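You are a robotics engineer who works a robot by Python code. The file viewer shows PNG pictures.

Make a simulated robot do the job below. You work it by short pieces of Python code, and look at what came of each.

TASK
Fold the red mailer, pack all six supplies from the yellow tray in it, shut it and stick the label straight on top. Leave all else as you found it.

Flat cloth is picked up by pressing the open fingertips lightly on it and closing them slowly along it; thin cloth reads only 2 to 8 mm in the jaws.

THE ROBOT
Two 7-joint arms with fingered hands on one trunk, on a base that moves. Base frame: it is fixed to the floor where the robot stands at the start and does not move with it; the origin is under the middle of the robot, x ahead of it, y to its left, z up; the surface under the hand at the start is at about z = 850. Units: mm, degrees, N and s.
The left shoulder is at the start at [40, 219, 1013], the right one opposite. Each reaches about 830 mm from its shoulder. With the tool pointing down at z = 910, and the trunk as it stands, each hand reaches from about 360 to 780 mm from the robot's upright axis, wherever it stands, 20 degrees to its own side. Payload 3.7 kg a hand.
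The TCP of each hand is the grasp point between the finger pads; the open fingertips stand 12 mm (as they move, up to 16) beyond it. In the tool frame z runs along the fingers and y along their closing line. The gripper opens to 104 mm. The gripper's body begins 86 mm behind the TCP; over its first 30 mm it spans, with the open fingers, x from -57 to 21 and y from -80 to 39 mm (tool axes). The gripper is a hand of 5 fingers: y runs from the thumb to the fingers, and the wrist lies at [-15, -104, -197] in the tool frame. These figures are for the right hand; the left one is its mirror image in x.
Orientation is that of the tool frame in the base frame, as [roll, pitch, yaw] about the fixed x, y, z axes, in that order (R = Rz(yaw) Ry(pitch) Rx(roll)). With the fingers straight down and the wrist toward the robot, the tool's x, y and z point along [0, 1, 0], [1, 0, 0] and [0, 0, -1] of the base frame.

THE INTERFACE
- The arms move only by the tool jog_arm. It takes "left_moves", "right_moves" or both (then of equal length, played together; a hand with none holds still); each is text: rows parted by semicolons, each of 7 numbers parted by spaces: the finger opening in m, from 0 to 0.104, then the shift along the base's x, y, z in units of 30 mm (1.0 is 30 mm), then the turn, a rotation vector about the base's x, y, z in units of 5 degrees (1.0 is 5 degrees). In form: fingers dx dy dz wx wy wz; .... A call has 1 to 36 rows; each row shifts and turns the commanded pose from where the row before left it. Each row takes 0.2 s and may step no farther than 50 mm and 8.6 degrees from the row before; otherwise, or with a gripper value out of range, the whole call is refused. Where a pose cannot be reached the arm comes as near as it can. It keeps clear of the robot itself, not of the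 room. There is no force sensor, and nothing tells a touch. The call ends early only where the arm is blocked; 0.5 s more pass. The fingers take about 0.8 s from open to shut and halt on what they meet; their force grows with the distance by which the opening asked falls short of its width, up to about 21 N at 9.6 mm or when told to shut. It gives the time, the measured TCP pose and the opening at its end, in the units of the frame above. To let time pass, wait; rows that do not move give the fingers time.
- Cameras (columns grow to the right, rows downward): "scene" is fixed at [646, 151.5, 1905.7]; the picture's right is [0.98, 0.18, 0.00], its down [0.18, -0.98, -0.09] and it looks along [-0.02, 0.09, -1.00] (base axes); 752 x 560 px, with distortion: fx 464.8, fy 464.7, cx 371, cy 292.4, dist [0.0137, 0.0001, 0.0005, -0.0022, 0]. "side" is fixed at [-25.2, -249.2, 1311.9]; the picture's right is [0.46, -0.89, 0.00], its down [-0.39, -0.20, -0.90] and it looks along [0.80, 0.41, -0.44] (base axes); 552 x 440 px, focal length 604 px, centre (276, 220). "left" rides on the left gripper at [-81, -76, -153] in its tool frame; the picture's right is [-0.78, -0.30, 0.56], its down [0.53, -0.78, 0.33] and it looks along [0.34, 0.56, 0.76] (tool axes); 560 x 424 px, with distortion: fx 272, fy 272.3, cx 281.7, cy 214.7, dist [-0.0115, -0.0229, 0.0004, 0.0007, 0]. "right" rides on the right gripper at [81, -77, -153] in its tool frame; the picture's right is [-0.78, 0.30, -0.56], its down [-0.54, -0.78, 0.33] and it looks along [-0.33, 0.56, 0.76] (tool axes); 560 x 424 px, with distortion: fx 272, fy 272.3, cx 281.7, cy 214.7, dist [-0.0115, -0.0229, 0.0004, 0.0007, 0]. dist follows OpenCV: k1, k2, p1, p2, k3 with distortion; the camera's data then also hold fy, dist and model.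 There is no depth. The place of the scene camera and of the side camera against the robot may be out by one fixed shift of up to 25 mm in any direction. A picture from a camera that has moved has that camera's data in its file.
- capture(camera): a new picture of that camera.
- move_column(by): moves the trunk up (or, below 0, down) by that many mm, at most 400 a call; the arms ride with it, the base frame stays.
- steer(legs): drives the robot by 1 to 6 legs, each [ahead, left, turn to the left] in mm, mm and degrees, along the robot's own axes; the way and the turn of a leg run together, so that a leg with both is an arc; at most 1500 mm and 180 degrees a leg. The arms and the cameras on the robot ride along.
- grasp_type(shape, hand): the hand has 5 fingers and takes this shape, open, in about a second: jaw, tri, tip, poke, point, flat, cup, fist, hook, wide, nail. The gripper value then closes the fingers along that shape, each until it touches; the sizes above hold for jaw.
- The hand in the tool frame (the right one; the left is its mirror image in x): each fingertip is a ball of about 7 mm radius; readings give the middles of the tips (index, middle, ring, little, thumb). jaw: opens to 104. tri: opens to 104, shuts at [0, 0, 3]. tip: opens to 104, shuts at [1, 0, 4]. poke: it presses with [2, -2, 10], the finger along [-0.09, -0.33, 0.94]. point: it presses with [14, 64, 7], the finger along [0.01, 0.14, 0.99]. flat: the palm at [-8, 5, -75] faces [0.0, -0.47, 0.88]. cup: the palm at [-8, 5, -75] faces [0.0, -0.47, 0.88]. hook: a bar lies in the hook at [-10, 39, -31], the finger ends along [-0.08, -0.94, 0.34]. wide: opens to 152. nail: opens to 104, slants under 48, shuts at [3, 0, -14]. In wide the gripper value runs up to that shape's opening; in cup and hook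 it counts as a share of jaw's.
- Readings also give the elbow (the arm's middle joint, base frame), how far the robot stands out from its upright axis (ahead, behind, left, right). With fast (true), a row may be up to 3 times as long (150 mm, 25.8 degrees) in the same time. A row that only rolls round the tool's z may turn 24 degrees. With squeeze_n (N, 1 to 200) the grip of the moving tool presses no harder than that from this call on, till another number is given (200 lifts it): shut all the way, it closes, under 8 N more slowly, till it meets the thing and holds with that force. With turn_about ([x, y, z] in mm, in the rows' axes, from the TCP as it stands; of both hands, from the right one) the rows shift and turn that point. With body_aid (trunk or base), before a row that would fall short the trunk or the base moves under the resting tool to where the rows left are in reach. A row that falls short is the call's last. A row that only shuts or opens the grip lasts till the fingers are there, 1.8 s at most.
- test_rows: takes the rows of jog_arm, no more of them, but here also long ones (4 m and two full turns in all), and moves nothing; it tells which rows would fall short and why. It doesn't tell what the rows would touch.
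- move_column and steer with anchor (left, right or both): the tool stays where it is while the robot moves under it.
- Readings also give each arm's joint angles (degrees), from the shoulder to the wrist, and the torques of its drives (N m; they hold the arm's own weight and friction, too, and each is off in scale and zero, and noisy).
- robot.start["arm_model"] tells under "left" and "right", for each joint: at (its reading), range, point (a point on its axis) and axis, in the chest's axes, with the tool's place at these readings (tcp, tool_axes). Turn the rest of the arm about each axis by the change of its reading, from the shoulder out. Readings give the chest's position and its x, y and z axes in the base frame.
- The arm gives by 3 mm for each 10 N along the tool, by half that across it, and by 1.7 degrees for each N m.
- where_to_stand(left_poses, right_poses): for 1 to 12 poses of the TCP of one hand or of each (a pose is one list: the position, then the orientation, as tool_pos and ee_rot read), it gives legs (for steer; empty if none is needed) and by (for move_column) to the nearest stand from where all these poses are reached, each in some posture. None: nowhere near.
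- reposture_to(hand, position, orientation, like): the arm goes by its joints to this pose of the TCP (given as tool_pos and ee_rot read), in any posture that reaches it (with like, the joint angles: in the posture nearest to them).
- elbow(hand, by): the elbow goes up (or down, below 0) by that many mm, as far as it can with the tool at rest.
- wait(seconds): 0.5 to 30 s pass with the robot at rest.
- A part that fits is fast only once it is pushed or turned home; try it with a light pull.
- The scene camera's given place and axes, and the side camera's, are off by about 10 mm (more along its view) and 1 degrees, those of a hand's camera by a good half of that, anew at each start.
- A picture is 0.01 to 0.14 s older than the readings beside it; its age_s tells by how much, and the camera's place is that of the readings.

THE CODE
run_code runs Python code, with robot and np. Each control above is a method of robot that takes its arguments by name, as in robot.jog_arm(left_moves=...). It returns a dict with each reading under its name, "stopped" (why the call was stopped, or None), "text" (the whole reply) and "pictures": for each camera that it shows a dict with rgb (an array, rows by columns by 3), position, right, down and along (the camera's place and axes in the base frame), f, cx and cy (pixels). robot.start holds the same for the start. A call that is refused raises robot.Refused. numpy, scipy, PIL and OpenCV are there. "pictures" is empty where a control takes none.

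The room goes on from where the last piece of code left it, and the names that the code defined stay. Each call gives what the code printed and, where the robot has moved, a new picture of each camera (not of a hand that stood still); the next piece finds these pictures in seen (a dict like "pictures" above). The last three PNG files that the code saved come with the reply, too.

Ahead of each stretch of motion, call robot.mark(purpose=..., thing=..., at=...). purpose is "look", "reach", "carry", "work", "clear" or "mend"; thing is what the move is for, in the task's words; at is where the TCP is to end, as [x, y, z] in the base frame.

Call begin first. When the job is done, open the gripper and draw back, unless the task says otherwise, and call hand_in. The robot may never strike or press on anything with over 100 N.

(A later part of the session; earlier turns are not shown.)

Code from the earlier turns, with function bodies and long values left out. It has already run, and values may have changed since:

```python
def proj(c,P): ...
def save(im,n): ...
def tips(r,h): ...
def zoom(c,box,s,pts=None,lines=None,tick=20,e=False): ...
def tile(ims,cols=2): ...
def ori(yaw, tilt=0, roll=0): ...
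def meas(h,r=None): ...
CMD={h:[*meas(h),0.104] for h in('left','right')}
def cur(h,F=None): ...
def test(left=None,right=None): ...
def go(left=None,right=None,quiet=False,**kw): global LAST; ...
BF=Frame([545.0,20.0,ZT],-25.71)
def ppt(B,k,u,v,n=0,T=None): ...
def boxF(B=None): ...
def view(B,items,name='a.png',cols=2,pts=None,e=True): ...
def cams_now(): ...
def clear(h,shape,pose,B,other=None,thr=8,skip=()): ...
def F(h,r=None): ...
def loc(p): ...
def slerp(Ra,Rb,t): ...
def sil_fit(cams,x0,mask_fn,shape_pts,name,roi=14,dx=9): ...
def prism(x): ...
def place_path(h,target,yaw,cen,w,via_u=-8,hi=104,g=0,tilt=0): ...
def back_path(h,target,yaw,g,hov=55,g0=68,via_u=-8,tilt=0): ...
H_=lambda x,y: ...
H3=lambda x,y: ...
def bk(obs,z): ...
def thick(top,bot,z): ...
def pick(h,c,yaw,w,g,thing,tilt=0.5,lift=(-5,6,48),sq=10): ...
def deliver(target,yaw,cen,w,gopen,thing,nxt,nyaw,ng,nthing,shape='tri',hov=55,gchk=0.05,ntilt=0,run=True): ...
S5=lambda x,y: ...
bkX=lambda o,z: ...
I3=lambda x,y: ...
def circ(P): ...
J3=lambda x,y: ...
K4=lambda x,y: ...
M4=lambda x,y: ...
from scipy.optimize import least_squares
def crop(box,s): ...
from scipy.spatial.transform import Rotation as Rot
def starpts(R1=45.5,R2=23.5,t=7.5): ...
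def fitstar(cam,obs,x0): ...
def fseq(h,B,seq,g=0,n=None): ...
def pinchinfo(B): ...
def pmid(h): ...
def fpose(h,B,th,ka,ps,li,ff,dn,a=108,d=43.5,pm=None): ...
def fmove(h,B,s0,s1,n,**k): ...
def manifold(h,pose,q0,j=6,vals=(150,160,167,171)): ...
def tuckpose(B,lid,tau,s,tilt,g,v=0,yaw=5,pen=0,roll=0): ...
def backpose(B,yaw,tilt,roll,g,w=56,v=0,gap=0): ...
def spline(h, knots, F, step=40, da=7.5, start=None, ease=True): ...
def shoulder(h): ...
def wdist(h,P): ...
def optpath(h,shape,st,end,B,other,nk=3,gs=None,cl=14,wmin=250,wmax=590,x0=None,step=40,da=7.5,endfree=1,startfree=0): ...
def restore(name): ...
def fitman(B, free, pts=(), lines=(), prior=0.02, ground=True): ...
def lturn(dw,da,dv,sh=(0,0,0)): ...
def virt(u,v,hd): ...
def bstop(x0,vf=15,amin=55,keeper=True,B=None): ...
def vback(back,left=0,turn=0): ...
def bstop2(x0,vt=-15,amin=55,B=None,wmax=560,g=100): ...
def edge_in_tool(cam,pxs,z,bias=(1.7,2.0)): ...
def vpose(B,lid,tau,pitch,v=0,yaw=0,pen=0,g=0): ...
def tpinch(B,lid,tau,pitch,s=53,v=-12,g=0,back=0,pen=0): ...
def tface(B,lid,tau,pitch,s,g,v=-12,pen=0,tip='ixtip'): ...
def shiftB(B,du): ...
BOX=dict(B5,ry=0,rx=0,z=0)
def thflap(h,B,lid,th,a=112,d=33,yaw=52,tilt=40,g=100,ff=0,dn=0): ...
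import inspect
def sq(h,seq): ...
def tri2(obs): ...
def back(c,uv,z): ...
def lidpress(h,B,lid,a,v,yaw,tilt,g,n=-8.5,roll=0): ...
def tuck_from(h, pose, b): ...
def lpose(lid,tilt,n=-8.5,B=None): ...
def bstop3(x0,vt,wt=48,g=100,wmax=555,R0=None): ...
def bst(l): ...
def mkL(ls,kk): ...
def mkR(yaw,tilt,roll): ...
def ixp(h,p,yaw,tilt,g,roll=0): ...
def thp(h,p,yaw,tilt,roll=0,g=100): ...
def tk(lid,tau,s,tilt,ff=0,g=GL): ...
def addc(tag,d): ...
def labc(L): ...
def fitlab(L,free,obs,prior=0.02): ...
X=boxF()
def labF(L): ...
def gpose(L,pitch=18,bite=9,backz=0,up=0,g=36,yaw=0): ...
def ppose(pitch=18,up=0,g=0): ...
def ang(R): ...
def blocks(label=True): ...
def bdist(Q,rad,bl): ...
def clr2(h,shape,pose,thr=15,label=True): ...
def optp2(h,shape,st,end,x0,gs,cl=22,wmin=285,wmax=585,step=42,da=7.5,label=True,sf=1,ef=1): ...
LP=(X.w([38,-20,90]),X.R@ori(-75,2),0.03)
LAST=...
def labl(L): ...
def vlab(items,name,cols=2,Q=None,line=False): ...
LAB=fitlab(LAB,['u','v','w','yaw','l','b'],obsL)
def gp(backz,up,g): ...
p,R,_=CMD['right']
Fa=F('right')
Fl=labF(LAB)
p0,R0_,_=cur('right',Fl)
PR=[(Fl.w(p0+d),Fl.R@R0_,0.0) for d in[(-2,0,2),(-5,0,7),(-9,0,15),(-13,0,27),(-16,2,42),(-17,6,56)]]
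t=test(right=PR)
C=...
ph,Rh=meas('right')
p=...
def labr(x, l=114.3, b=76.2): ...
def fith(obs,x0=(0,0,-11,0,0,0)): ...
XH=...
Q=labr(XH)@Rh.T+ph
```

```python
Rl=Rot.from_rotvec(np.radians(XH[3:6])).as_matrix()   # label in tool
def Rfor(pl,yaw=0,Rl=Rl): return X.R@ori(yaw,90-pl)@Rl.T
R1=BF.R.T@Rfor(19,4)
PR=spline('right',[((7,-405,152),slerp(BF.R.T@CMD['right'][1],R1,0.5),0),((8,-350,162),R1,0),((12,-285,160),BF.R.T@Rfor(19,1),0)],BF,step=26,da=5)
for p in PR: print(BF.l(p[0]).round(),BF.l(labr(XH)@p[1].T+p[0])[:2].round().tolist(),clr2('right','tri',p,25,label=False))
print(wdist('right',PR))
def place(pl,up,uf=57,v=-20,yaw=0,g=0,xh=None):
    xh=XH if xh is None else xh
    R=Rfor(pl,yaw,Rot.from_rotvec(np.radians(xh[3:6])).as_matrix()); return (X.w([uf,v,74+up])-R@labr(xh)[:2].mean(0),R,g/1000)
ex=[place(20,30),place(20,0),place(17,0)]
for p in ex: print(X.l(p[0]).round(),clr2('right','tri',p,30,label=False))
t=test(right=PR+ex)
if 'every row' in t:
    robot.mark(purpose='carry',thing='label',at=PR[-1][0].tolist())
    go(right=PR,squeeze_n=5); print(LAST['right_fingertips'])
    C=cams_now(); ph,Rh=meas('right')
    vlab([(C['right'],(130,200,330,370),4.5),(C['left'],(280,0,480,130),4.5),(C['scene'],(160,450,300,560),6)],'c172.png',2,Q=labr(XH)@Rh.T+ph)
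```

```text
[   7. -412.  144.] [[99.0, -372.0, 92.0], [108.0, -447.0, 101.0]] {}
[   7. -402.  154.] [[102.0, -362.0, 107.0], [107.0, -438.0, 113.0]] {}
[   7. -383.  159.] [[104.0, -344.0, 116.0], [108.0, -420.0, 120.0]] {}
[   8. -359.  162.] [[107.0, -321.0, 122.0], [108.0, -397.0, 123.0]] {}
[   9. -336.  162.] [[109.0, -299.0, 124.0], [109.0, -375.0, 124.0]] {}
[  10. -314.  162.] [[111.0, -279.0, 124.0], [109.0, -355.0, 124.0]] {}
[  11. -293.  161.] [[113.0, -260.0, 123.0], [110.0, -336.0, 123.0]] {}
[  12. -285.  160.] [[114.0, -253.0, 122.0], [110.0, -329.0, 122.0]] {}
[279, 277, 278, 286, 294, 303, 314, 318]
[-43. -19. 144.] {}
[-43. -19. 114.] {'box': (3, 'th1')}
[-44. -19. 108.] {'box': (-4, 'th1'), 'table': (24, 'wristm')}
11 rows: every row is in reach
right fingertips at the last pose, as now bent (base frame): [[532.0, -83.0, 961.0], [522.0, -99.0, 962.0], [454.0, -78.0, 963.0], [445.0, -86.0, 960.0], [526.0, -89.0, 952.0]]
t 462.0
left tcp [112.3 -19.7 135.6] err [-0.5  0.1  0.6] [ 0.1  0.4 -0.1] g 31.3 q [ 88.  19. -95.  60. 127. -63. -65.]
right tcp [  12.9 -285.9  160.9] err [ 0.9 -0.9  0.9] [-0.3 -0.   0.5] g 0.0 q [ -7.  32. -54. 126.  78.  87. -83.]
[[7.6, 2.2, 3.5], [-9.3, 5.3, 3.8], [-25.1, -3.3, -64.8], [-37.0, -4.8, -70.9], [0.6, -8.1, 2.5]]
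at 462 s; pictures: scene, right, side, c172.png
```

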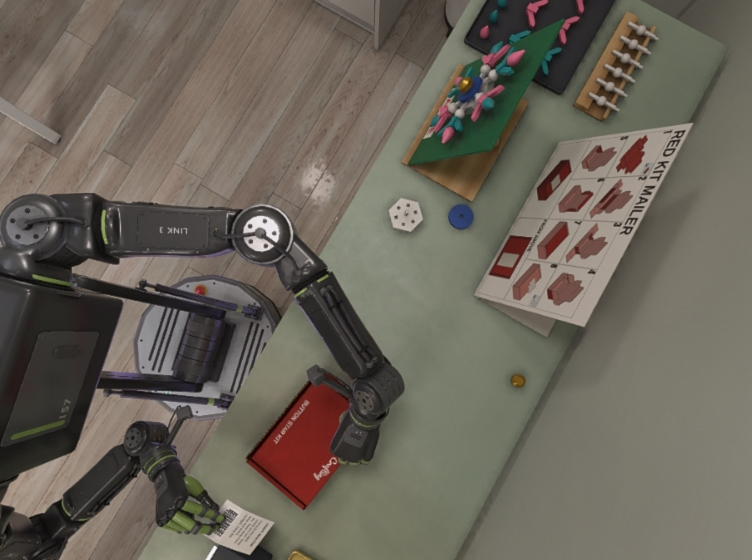

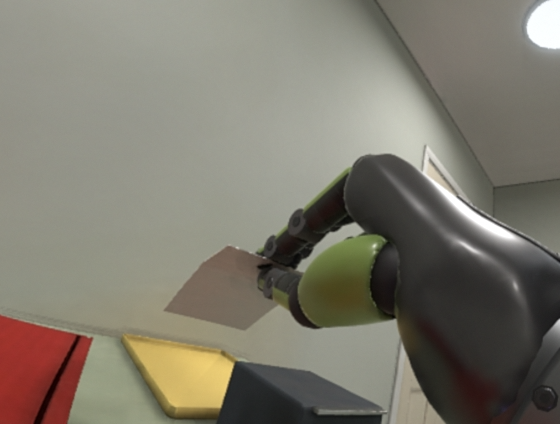

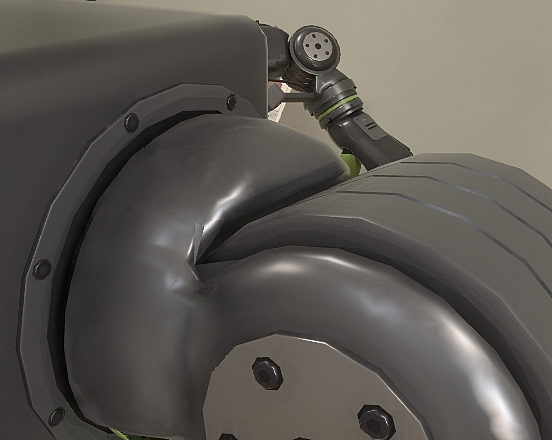

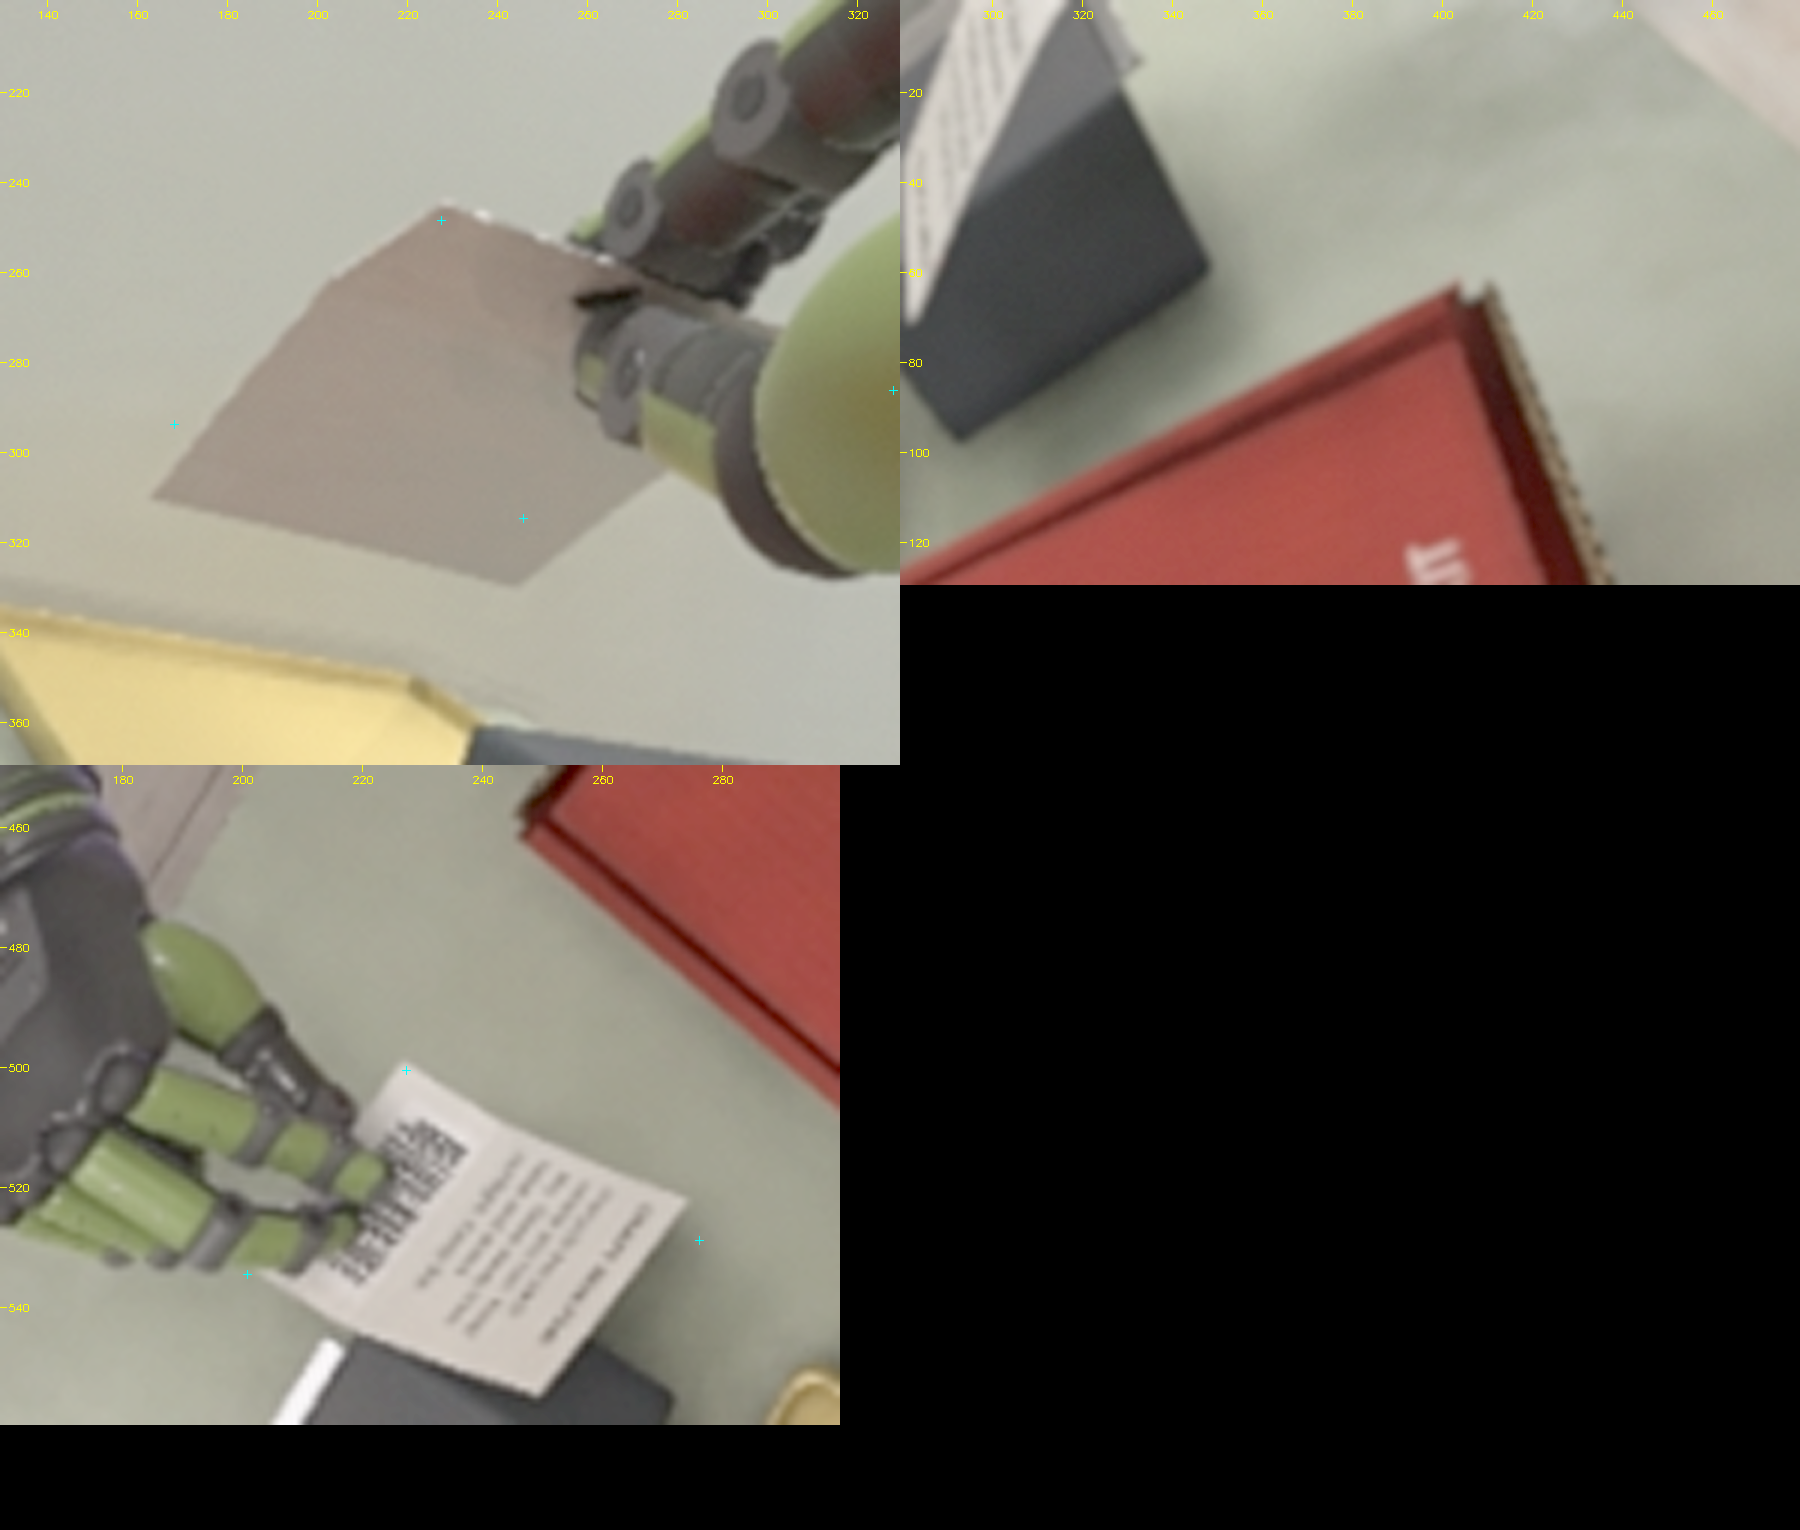

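```python
view(None,[(C['left'],(250,0,350,100),8),(C['left'],(260,50,520,350),3)],'c173.png',2)
view(BOX,[(C['scene'],(230,360,410,530),5),(C['left'],(260,50,520,350),3)],'c174.png',2)
```

```text
at 462 s; pictures: c173.png, c174.png
```

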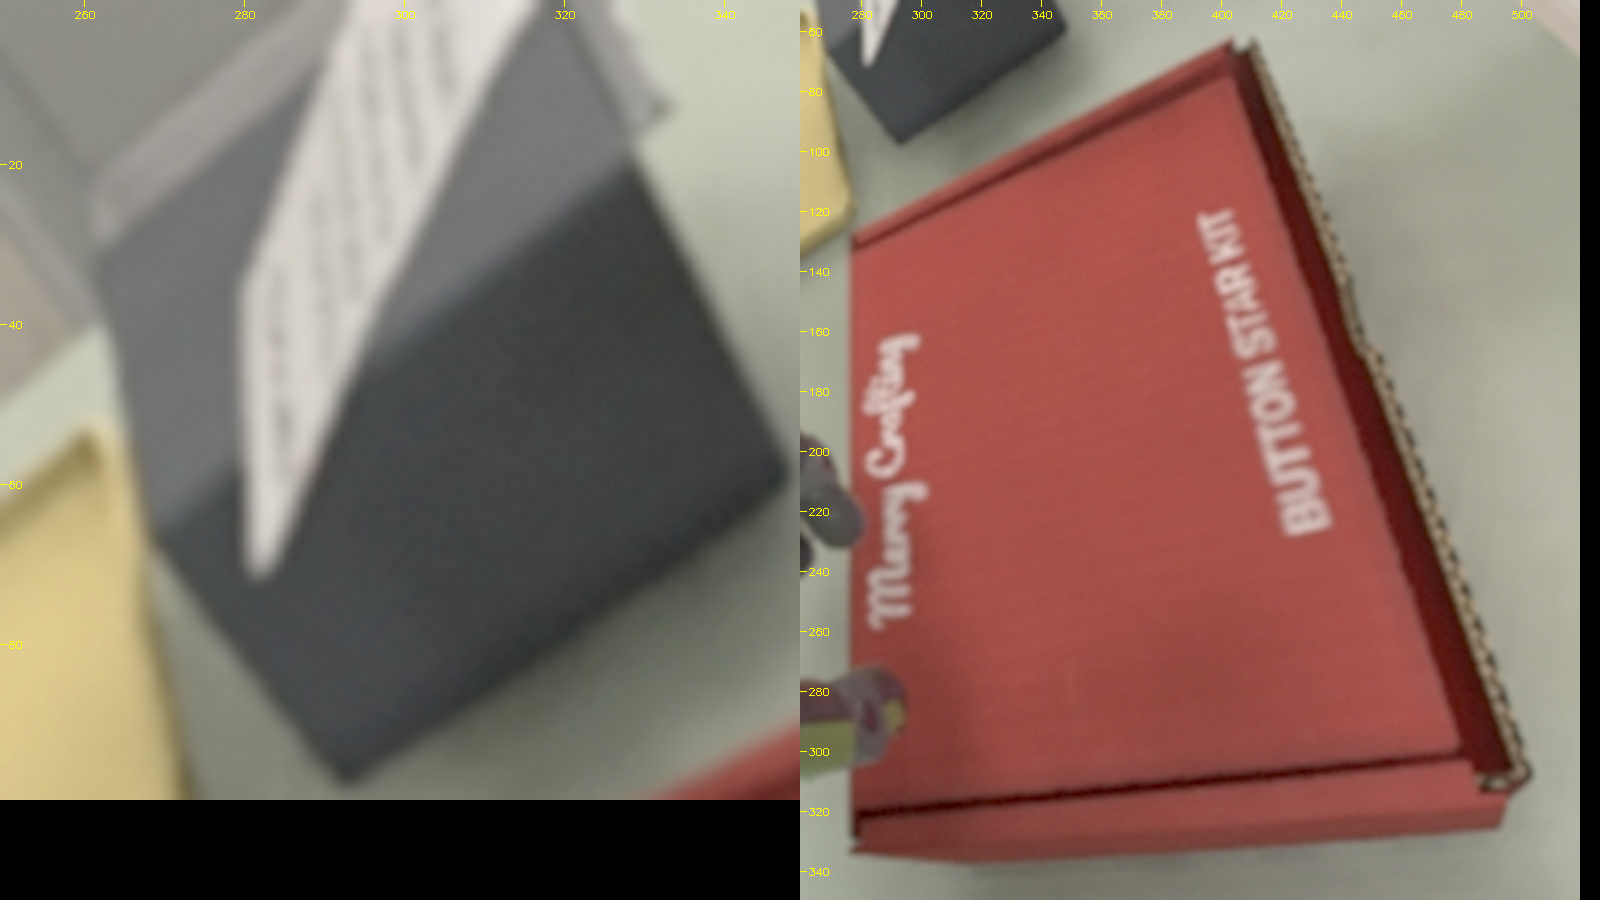

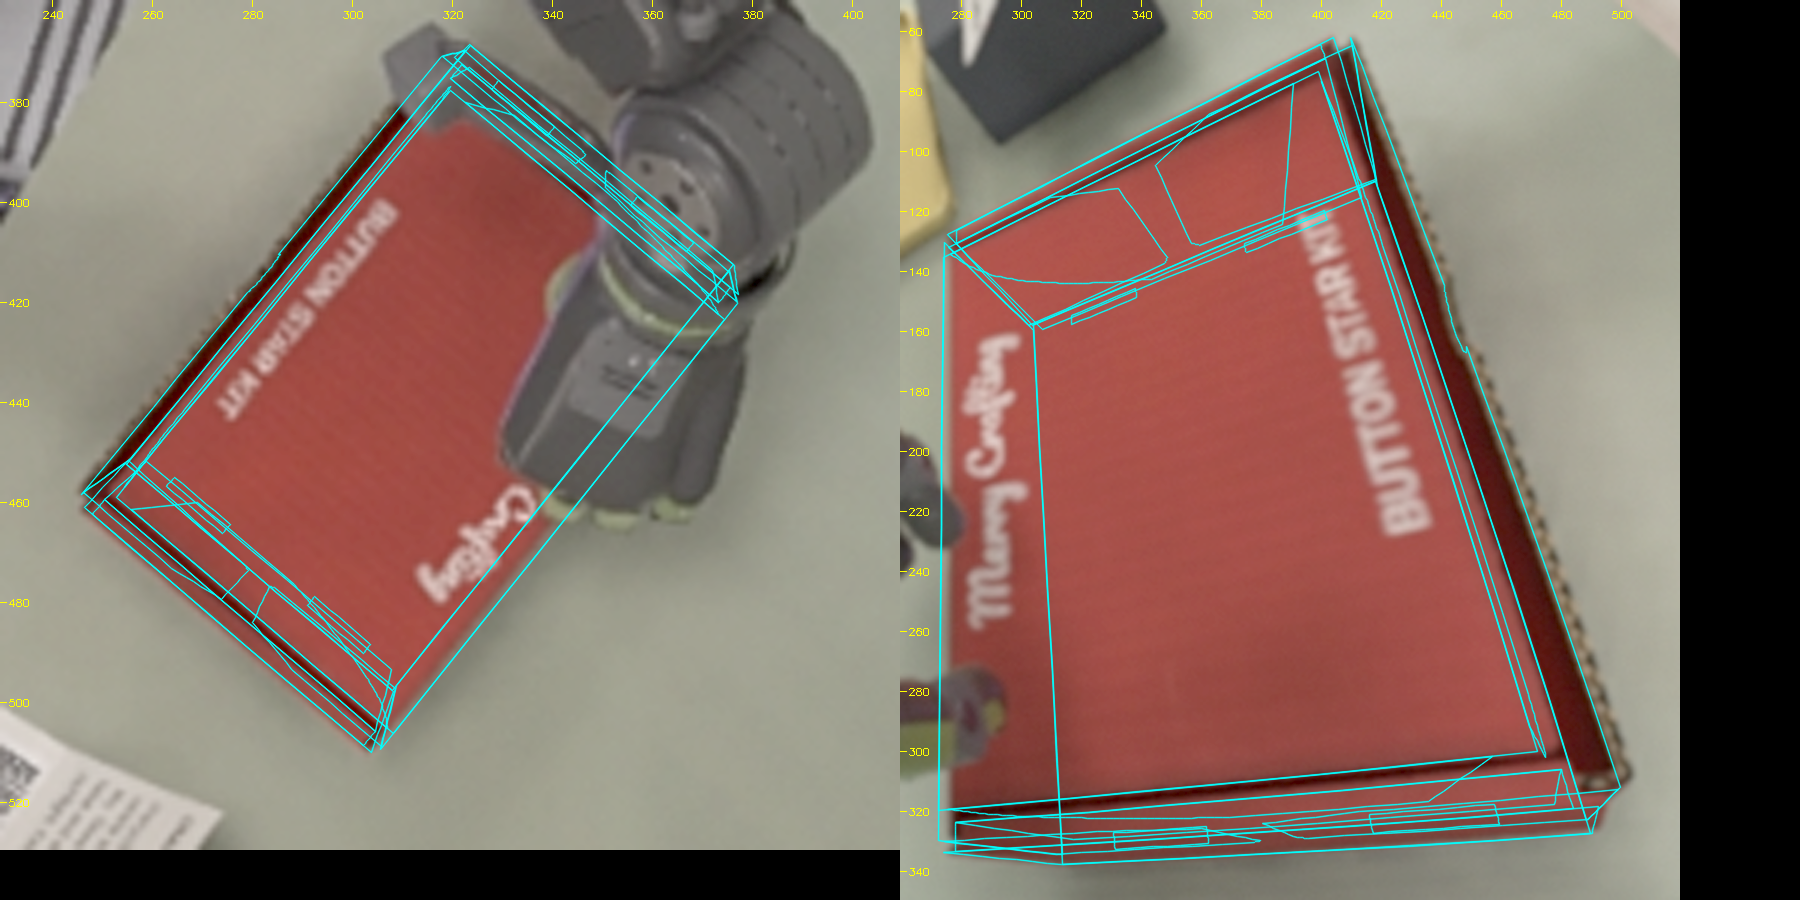

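```python
cs,cl_,cr=C['scene'],C['left'],C['right']
pts=[(cl_,'lid',297.6,-107.4,(402.5,74.5)),(cl_,'lid',297.6,107.4,(480,299.5)),(cl_,'lid',147.7,107.4,(277.5,319.5)),(cl_,'lid',147.7,-107.4,(277.5,133)),(cs,'lid',297.6,-107.4,(251,457.3)),(cs,'lid',147.7,-107.4,(305.3,505.5)),
(cl_,'base',-77.2,118.8,(492.5,325)),(cl_,'base',77.2,118.8,(315,337.5)),(cl_,'oR',-77.6,-189.7,(404,63)),(cl_,'oL',77.6,189.7,(276,333.5))]
B1=fitman(BOX,['x','y','yaw','lid','bw'],pts=pts,prior=0.05)
BOX.update({k:float(B1[k]) for k in('x','y','yaw','lid','bw')}); X=boxF()
print('lid corners',[X.l(ppt(BOX,'lid',u,v,-1.5)).round(1).tolist() for u,v in[(147.7,0),(297.6,0)]])
def chain(x,l=114.3,b=76.2):
    Rm=Rot.from_rotvec(np.radians(x[3:6])).as_matrix(); c=[np.zeros(3)]; a=0
    for d in(0,x[6],x[7]):
        a+=np.radians(d); c.append(c[-1]+l/3*np.array([0,-np.sin(a),np.cos(a)]))
    c=np.array(c); return np.array(x[:3])+np.r_[c+[b/2,0,0],c-[b/2,0,0]]@Rm.T   # 0..3 left near->far, 4..7 right near->far
def fitc(obs,x0):
    def f(x):
        Q=chain(x)@Rh.T+ph
        return np.r_[(x[:3]-np.array([-1,-2,-8]))*np.array([.1,.3,.1]),(x[7]-4)*0.1,np.concatenate([proj(c,Q[i])-q for c,i,q in obs])]
    s=least_squares(f,np.array(x0,float)); print(s.x.round(1),s.fun[4:].round(1)); return s.x
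XC=fitc([(cr,3,(163,310)),(cr,7,(245,330)),(cr,0,(228.5,244.5)),(cr,1,(202.5,263)),(cs,0,(227,499)),(cs,3,(274.3,521.7)),(cs,7,(249.5,555)),(cs,1,(245,510)),(cs,5,(219.5,544.5)),(cl_,3,(281,72.5)),(cl_,7,(279.3,35))],[-1,-2,-8,3,0,-10,12,4])
print(X.l(chain(XC)@Rh.T+ph).round(1))
```

```text
{'x': (71.4, 0.5), 'y': (-89.9, 0.4), 'yaw': (-3.1, 0.2), 'lid': (91.3, 0.7), 'bw': (90.4, 0.6)} [ 1.   0.   0.5 -1.  -0.7 -0.4 -1.1  1.2  0.8  0.3  1.6 -0.4 -0.5  0.7  0.3  0.1  0.3 -1.7 -0.4 -0.1]
lid corners [[76.6, -0.0, 73.5], [-73.2, -0.0, 69.0]]
[ -0.7  -0.3  -8.3   4.9  -0.1 -10.7  13.6   4.6] [-0.8  0.8 -1.2  0.1 -0.7  0.1 -0.2 -0.   0.   1.3  0.3  1.1  0.4  0.4 -1.2  0.3 -1.7 -0.2  0.1 -2.2 -0.2 -0.3]
[[ -56.8 -161.6  161.9]
 [ -20.3 -160.7  150.8]
 [  12.5 -160.   131.5]
 [  43.7 -159.4  109.6]
 [ -54.9 -237.7  162.4]
 [ -18.4 -236.9  151.3]
 [  14.4 -236.2  132. ]
 [  45.6 -235.5  110.1]]
at 462 s; pictures: none, as the robot has not moved
```

```python
UF,VF,WF=58.5,-20.0,73.2
def lay(phis,up=0,g=0,du=0,dv=0,yaw=0,xc=None):
    xc=XC if xc is None else xc
    R=Rfor(phis[0],yaw,Rot.from_rotvec(np.radians(xc[3:6])).as_matrix()); a=np.radians(phis)
    ne=np.array([UF+du-38.1*np.cos(a).sum(),VF+dv,WF+up+38.1*np.sin(a).sum()])
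    return (X.w(ne)-R@np.array(xc[:3])-BF.R@np.array([0.6,-1.2,0.8]),R,g/1000)
P0_=(17,30.5,35); seqL=[P0_,(20,27,28),(24,23,20),(28,20,11),(31,17.5,4),(33,16,0)]
for s_ in seqL: p=lay(s_); print(s_,X.l(p[0]).round(),clear('right','tri',p,BOX,other=('left','jaw',LP),thr=25),wdist('right',[p]))
H1=lay(P0_,9); l1=loc(H1)
PR=spline('right',[(l1[0]+[0,-70,24],l1[1],0),(l1[0]+[0,-14,10],l1[1],0),l1],X,step=28,da=5)
for p in PR: print(X.l(chain(XC)@p[1].T+p[0])[[3,7]].round().tolist(),clear('right','tri',p,BOX,other=('left','jaw',CMD['left']),thr=25))
t=test(right=PR+[lay(s_) for s_ in seqL])
if 'every row' in t:
    robot.mark(purpose='carry',thing='label',at=PR[-1][0].tolist())
    go(right=PR); print(LAST['right_fingertips'])
    C=cams_now(); ph,Rh=meas('right'); Q=chain(XC)@Rh.T+ph; print(X.l(Q).round(1))
    save(tile([zoom(c,box,s,pts=Q,e=True) for c,box,s in[(C['right'],(130,200,330,370),4.5),(C['left'],(270,80,470,250),4.5),(C['scene'],(240,390,370,510),7)]],2),'c175.png')
```

```text
Traceback (most recent call last):
  File "code34", line 47, in clear
    Q,r,nm=hs_world(h,shape,pose);T=boxT(B);res_={}
           ~~~~~~~~^^^^^^^^^^^^^^
  File "code34", line 37, in hs_world
    p,R,g=pose;Sp,nm=hand_spheres(shape,g*1000);Q=Sp[:,:3]*([-1,1,1] if h=='left' else 1)
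                     ~~~~~~~~~~~~^^^^^^^^^^^^^^
  File "code183", line 5, in hand_spheres
    Sp,nm=_hs0('jaw',g); Sn,nn=_hs0('nail',g)
          ~~~~^^^^^^^^^
  File "code34", line 19, in hand_spheres
    for x,dy in((7,0),(-11,6),(-28,2),(-43,-6)): o+=chain([(x*.7-4,-45,-125),(x,20+dy,-88)],[17,15],'palm',10)
                                                    ~~~~~^^^^^^^^^^^^^^^^^^^^^^^^^^^^^^^^^^^^^^^^^^^^^^^^^^^^^
TypeError: chain() takes from 1 to 3 positional arguments but 4 were given
at 462 s; pictures: none, as the robot has not moved
```

```python
lchain=chain
restore('chain'); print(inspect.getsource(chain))
def fitc(obs,x0):
    def f(x):
        Q=lchain(x)@Rh.T+ph
        return np.r_[(x[:3]-np.array([-1,-2,-8]))*np.array([.1,.3,.1]),(x[7]-4)*0.1,np.concatenate([proj(c,Q[i])-q for c,i,q in obs])]
    s=least_squares(f,np.array(x0,float)); print(s.x.round(1),s.fun[4:].round(1)); return s.x
print(lchain(XC).round(1)[:2])
for s_ in seqL: p=lay(s_); print(s_,X.l(p[0]).round(),clear('right','tri',p,BOX,other=('left','jaw',LP),thr=25),wdist('right',[p]))
H1=lay(P0_,9); l1=loc(H1)
PR=spline('right',[(l1[0]+[0,-70,24],l1[1],0),(l1[0]+[0,-14,10],l1[1],0),l1],X,step=28,da=5)
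for p in PR: print(X.l(lchain(XC)@p[1].T+p[0])[[3,7]].round().tolist(),clear('right','tri',p,BOX,other=('left','jaw',CMD['left']),thr=25))
t=test(right=PR+[lay(s_) for s_ in seqL])
```

```text
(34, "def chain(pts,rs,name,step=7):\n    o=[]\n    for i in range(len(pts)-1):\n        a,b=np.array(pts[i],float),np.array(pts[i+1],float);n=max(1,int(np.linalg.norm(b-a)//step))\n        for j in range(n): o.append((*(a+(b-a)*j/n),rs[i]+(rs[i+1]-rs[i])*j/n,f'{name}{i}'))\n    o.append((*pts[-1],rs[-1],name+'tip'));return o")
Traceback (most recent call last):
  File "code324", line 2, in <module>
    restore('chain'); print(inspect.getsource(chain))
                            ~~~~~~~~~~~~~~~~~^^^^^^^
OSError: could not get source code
at 462 s; pictures: none, as the robot has not moved
```

```python
def fitc(obs,x0):
    def f(x):
        Q=lchain(x)@Rh.T+ph
        return np.r_[(x[:3]-np.array([-1,-2,-8]))*np.array([.1,.3,.1]),(x[7]-4)*0.1,np.concatenate([proj(c,Q[i])-q for c,i,q in obs])]
    s=least_squares(f,np.array(x0,float)); print(s.x.round(1),s.fun[4:].round(1)); return s.x
print(lchain(XC).round(1)[:2])
for s_ in seqL: p=lay(s_); print(s_,X.l(p[0]).round(),clear('right','tri',p,BOX,other=('left','jaw',LP),thr=25),wdist('right',[p]))
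H1=lay(P0_,9); l1=loc(H1)
PR=spline('right',[(l1[0]+[0,-70,24],l1[1],0),(l1[0]+[0,-14,10],l1[1],0),l1],X,step=28,da=5)
for p in PR: print(X.l(lchain(XC)@p[1].T+p[0])[[3,7]].round().tolist(),clear('right','tri',p,BOX,other=('left','jaw',CMD['left']),thr=25))
t=test(right=PR+[lay(s_) for s_ in seqL])
```

```text
[[ 36.8  -7.4  -8.5]
 [ 36.4 -10.7  29.4]]
(17, 30.5, 35) [-34. -18. 123.] {'fw': (15, 'th1'), 'lid': (19, 'th1'), 'tuck': (20, 'th1')} [457]
(20, 27, 28) [-37. -18. 119.] {'fw': (14, 'th1'), 'lid': (17, 'th1'), 'tuck': (19, 'th1')} [452]
(24, 23, 20) [-40. -18. 114.] {'fw': (12, 'th1'), 'lid': (15, 'th1'), 'tuck': (16, 'th1')} [444]
(28, 20, 11) [-41. -18. 108.] {'fw': (9, 'th1'), 'lid': (11, 'th2'), 'tuck': (13, 'th2')} [437]
(31, 17.5, 4) [-42. -18. 103.] {'fw': (6, 'th1'), 'lid': (8, 'th2'), 'tuck': (9, 'th2')} [433]
(33, 16, 0) [-41. -18. 100.] {'fw': (4, 'th1'), 'lid': (6, 'th2'), 'tuck': (7, 'th2')} [430]
[[47.0, -135.0, 109.0], [48.0, -211.0, 109.0]] {}
[[51.0, -110.0, 108.0], [52.0, -187.0, 108.0]] {}
[[55.0, -86.0, 108.0], [55.0, -162.0, 108.0]] {}
[[57.0, -61.0, 106.0], [57.0, -137.0, 106.0]] {}
[[58.0, -36.0, 104.0], [58.0, -112.0, 104.0]] {}
[[58.0, -11.0, 98.0], [58.0, -87.0, 98.0]] {}
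[[58.0, 11.0, 87.0], [58.0, -65.0, 87.0]] {}
[[58.0, 19.0, 81.0], [58.0, -57.0, 81.0]] {'fw': (24, 'th1')}
14 rows: every row is in reach
right fingertips at the last pose, as now bent (base frame): [[534.0, -86.0, 952.0], [526.0, -101.0, 952.0], [461.0, -82.0, 974.0], [450.0, -89.0, 974.0], [526.0, -88.0, 943.0]]
at 462 s; pictures: scene, side
```

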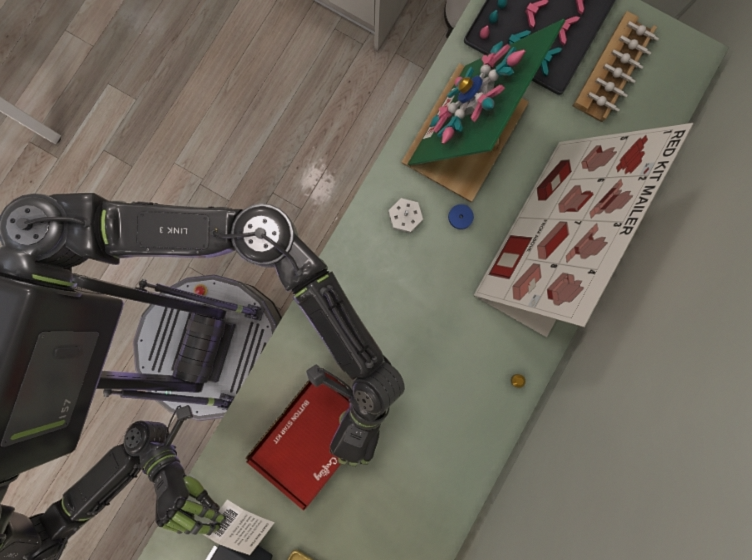

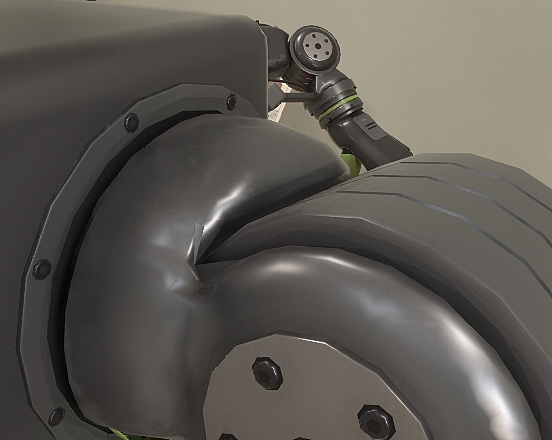

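```python
H1=lay(P0_,14); l1=loc(H1)
PR=spline('right',[(l1[0]+[0,-70,20],l1[1],0),(l1[0]+[0,-14,7],l1[1],0),l1],X,step=28,da=5)
robot.mark(purpose='carry',thing='label',at=PR[-1][0].tolist())
go(right=PR); print(LAST['right_fingertips'])
C=cams_now(); ph,Rh=meas('right'); Q=lchain(XC)@Rh.T+ph; print(X.l(Q).round(1))
save(tile([zoom(c,box,s,pts=Q,e=True) for c,box,s in[(C['right'],(130,200,330,370),4.5),(C['left'],(270,60,470,230),4.5),(C['scene'],(240,390,370,510),7)]],2),'c175.png')
```

```text
t 464.6
left tcp [111.8 -18.7 133.9] err [-1.1  1.2 -1.1] [0.  0.3 0. ] g 31.3 q [ 88.  19. -95.  60. 127. -62. -65.]
right tcp [  39.3 -109.   139. ] err [ 3.3 -2.7  1.6] [-0.4 -0.   0.4] g 0.0 q [  9.   2. -59.  94.  75.  86. -85.]
[[8.8, 3.5, 4.1], [-9.3, 5.3, 3.8], [-25.1, -5.4, -64.8], [-37.4, -4.8, -68.8], [1.4, -7.5, 3.2]]
[[-39.5  16.7 140. ]
 [ -3.1  16.9 128.9]
 [ 29.8  17.1 109.6]
 [ 60.9  17.2  87.7]
 [-38.9 -59.5 140.5]
 [ -2.5 -59.3 129.4]
 [ 30.3 -59.1 110.1]
 [ 61.5 -59.   88.2]]
at 465 s; pictures: scene, right, side, c175.png
```

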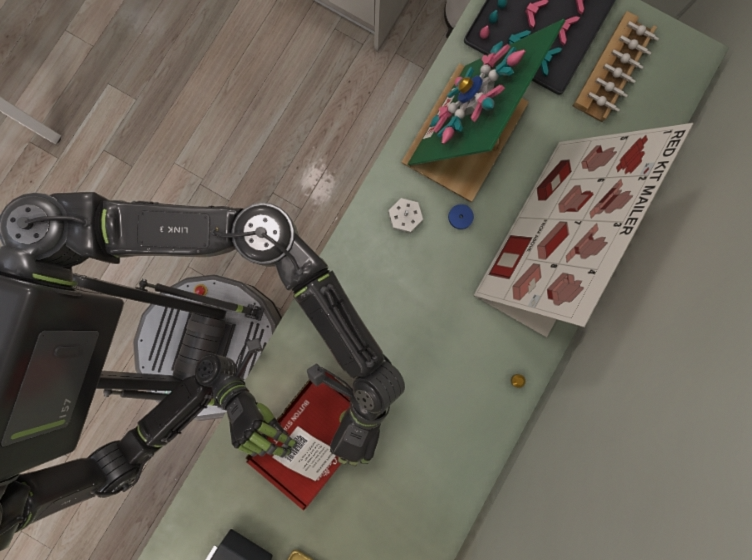

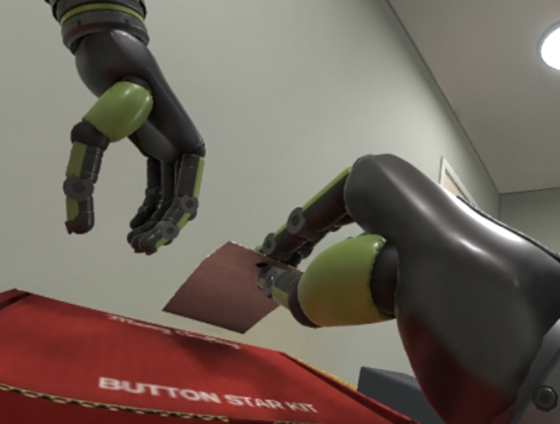

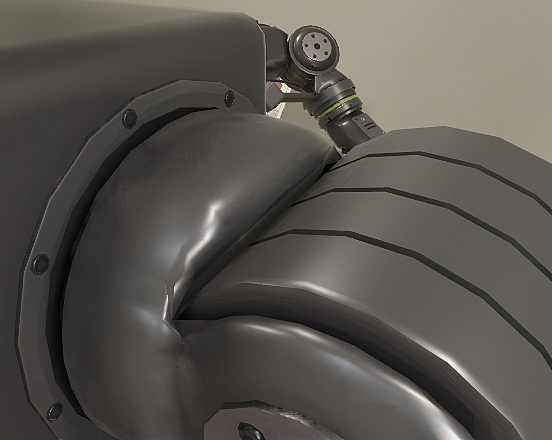

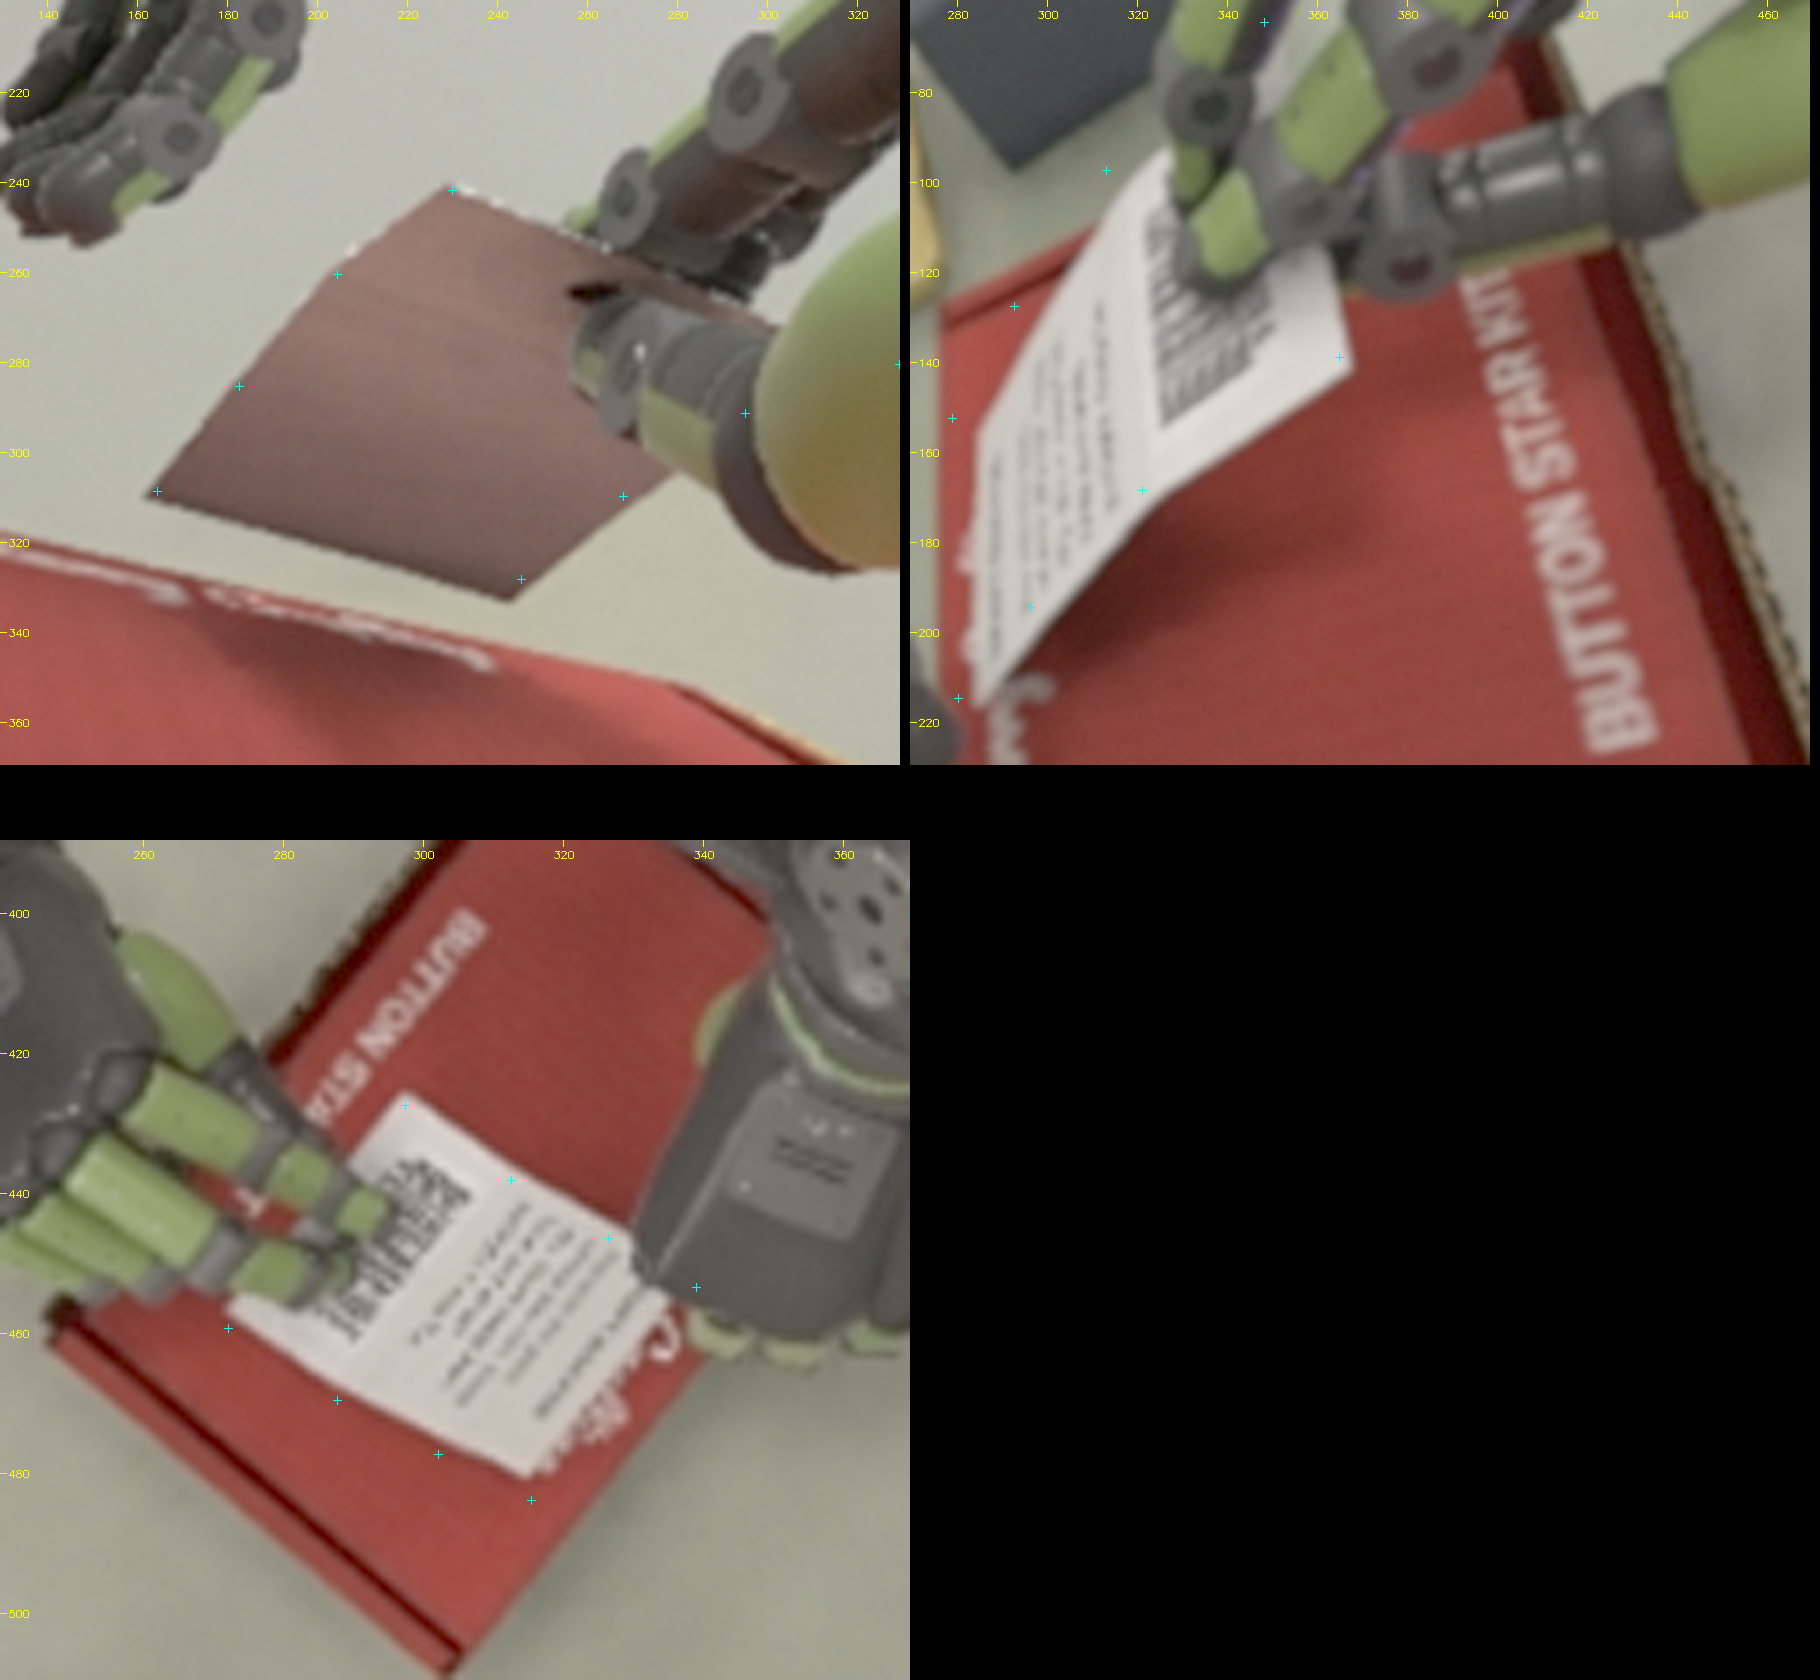

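```python
cs,cl_,cr=C['scene'],C['left'],C['right']
oR=[(cr,3,(161,310)),(cr,7,(243.5,333.3)),(cr,0,(229,240)),(cr,1,(203,260.5))]
oLs=[(cl_,0,(368,142)),(cl_,1,(326.5,170)),(cl_,3,(284.5,217)),(cl_,7,(285,155.5)),(cs,0,(297.3,425.3)),(cs,4,(271.5,456.3)),(cs,7,(315.3,481))]
def rpt(x):
    Q=X.l(lchain(x)@Rh.T+ph); e=(Q[:4]-Q[4:]).mean(0); d=(Q[3]+Q[7]-Q[0]-Q[4])/2
    print(' far mid',((Q[3]+Q[7])/2).round(1),'near mid',((Q[0]+Q[4])/2).round(1),'yaw of edge %.1f roll %.1f'%(-np.degrees(np.arctan2(e[0],e[1])),np.degrees(np.arcsin(e[2]/76.2))))
for o in(oR+oLs,oLs):
    x=fitc(o,XC); rpt(x)
    if o is not oLs: XC2=x
Lq=np.array([ppt(BOX,'lid',u,v,-1.5) for u,v in[(147.7,107.4),(147.7,-107.4),(297.6,-107.4),(297.6,107.4)]])
save(tile([zoom(c,box,s,pts=np.r_[Lq,lchain(XC2)@Rh.T+ph],e=True) for c,box,s in[(cr,(0,230,430,424),2.3),(cl_,(260,50,520,350),2.6)]],2),'c176.png')
```

```text
[  1.3  -2.6 -11.    6.6  -0.6  -8.3  12.2   5. ] [ 0.1  0.4 -0.2  0.4 -0.9 -0.1 -0.8  0.4  1.2 -1.9 -1.2  0.3 -0.6 -0.1 -0.3 -0.4 -0.1  0.5  0.3  0.4 -0.5 -0.3]
 far mid [ 57.5 -18.3  85. ] near mid [-42.3 -19.1 139. ] yaw of edge -0.5 roll 1.8
[  0.9  -3.4 -10.4   7.8  -1.   -8.4  11.6   3.3] [ 0.7 -0.8 -0.6  1.3 -0.2 -0.1  0.2 -0.2  0.2  0.7  0.4  0.4 -0.6 -0.1]
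 far mid [ 57.9 -19.1  83.6] near mid [-41.8 -19.3 138. ] yaw of edge -0.8 roll 1.7
at 465 s; pictures: c176.png
```

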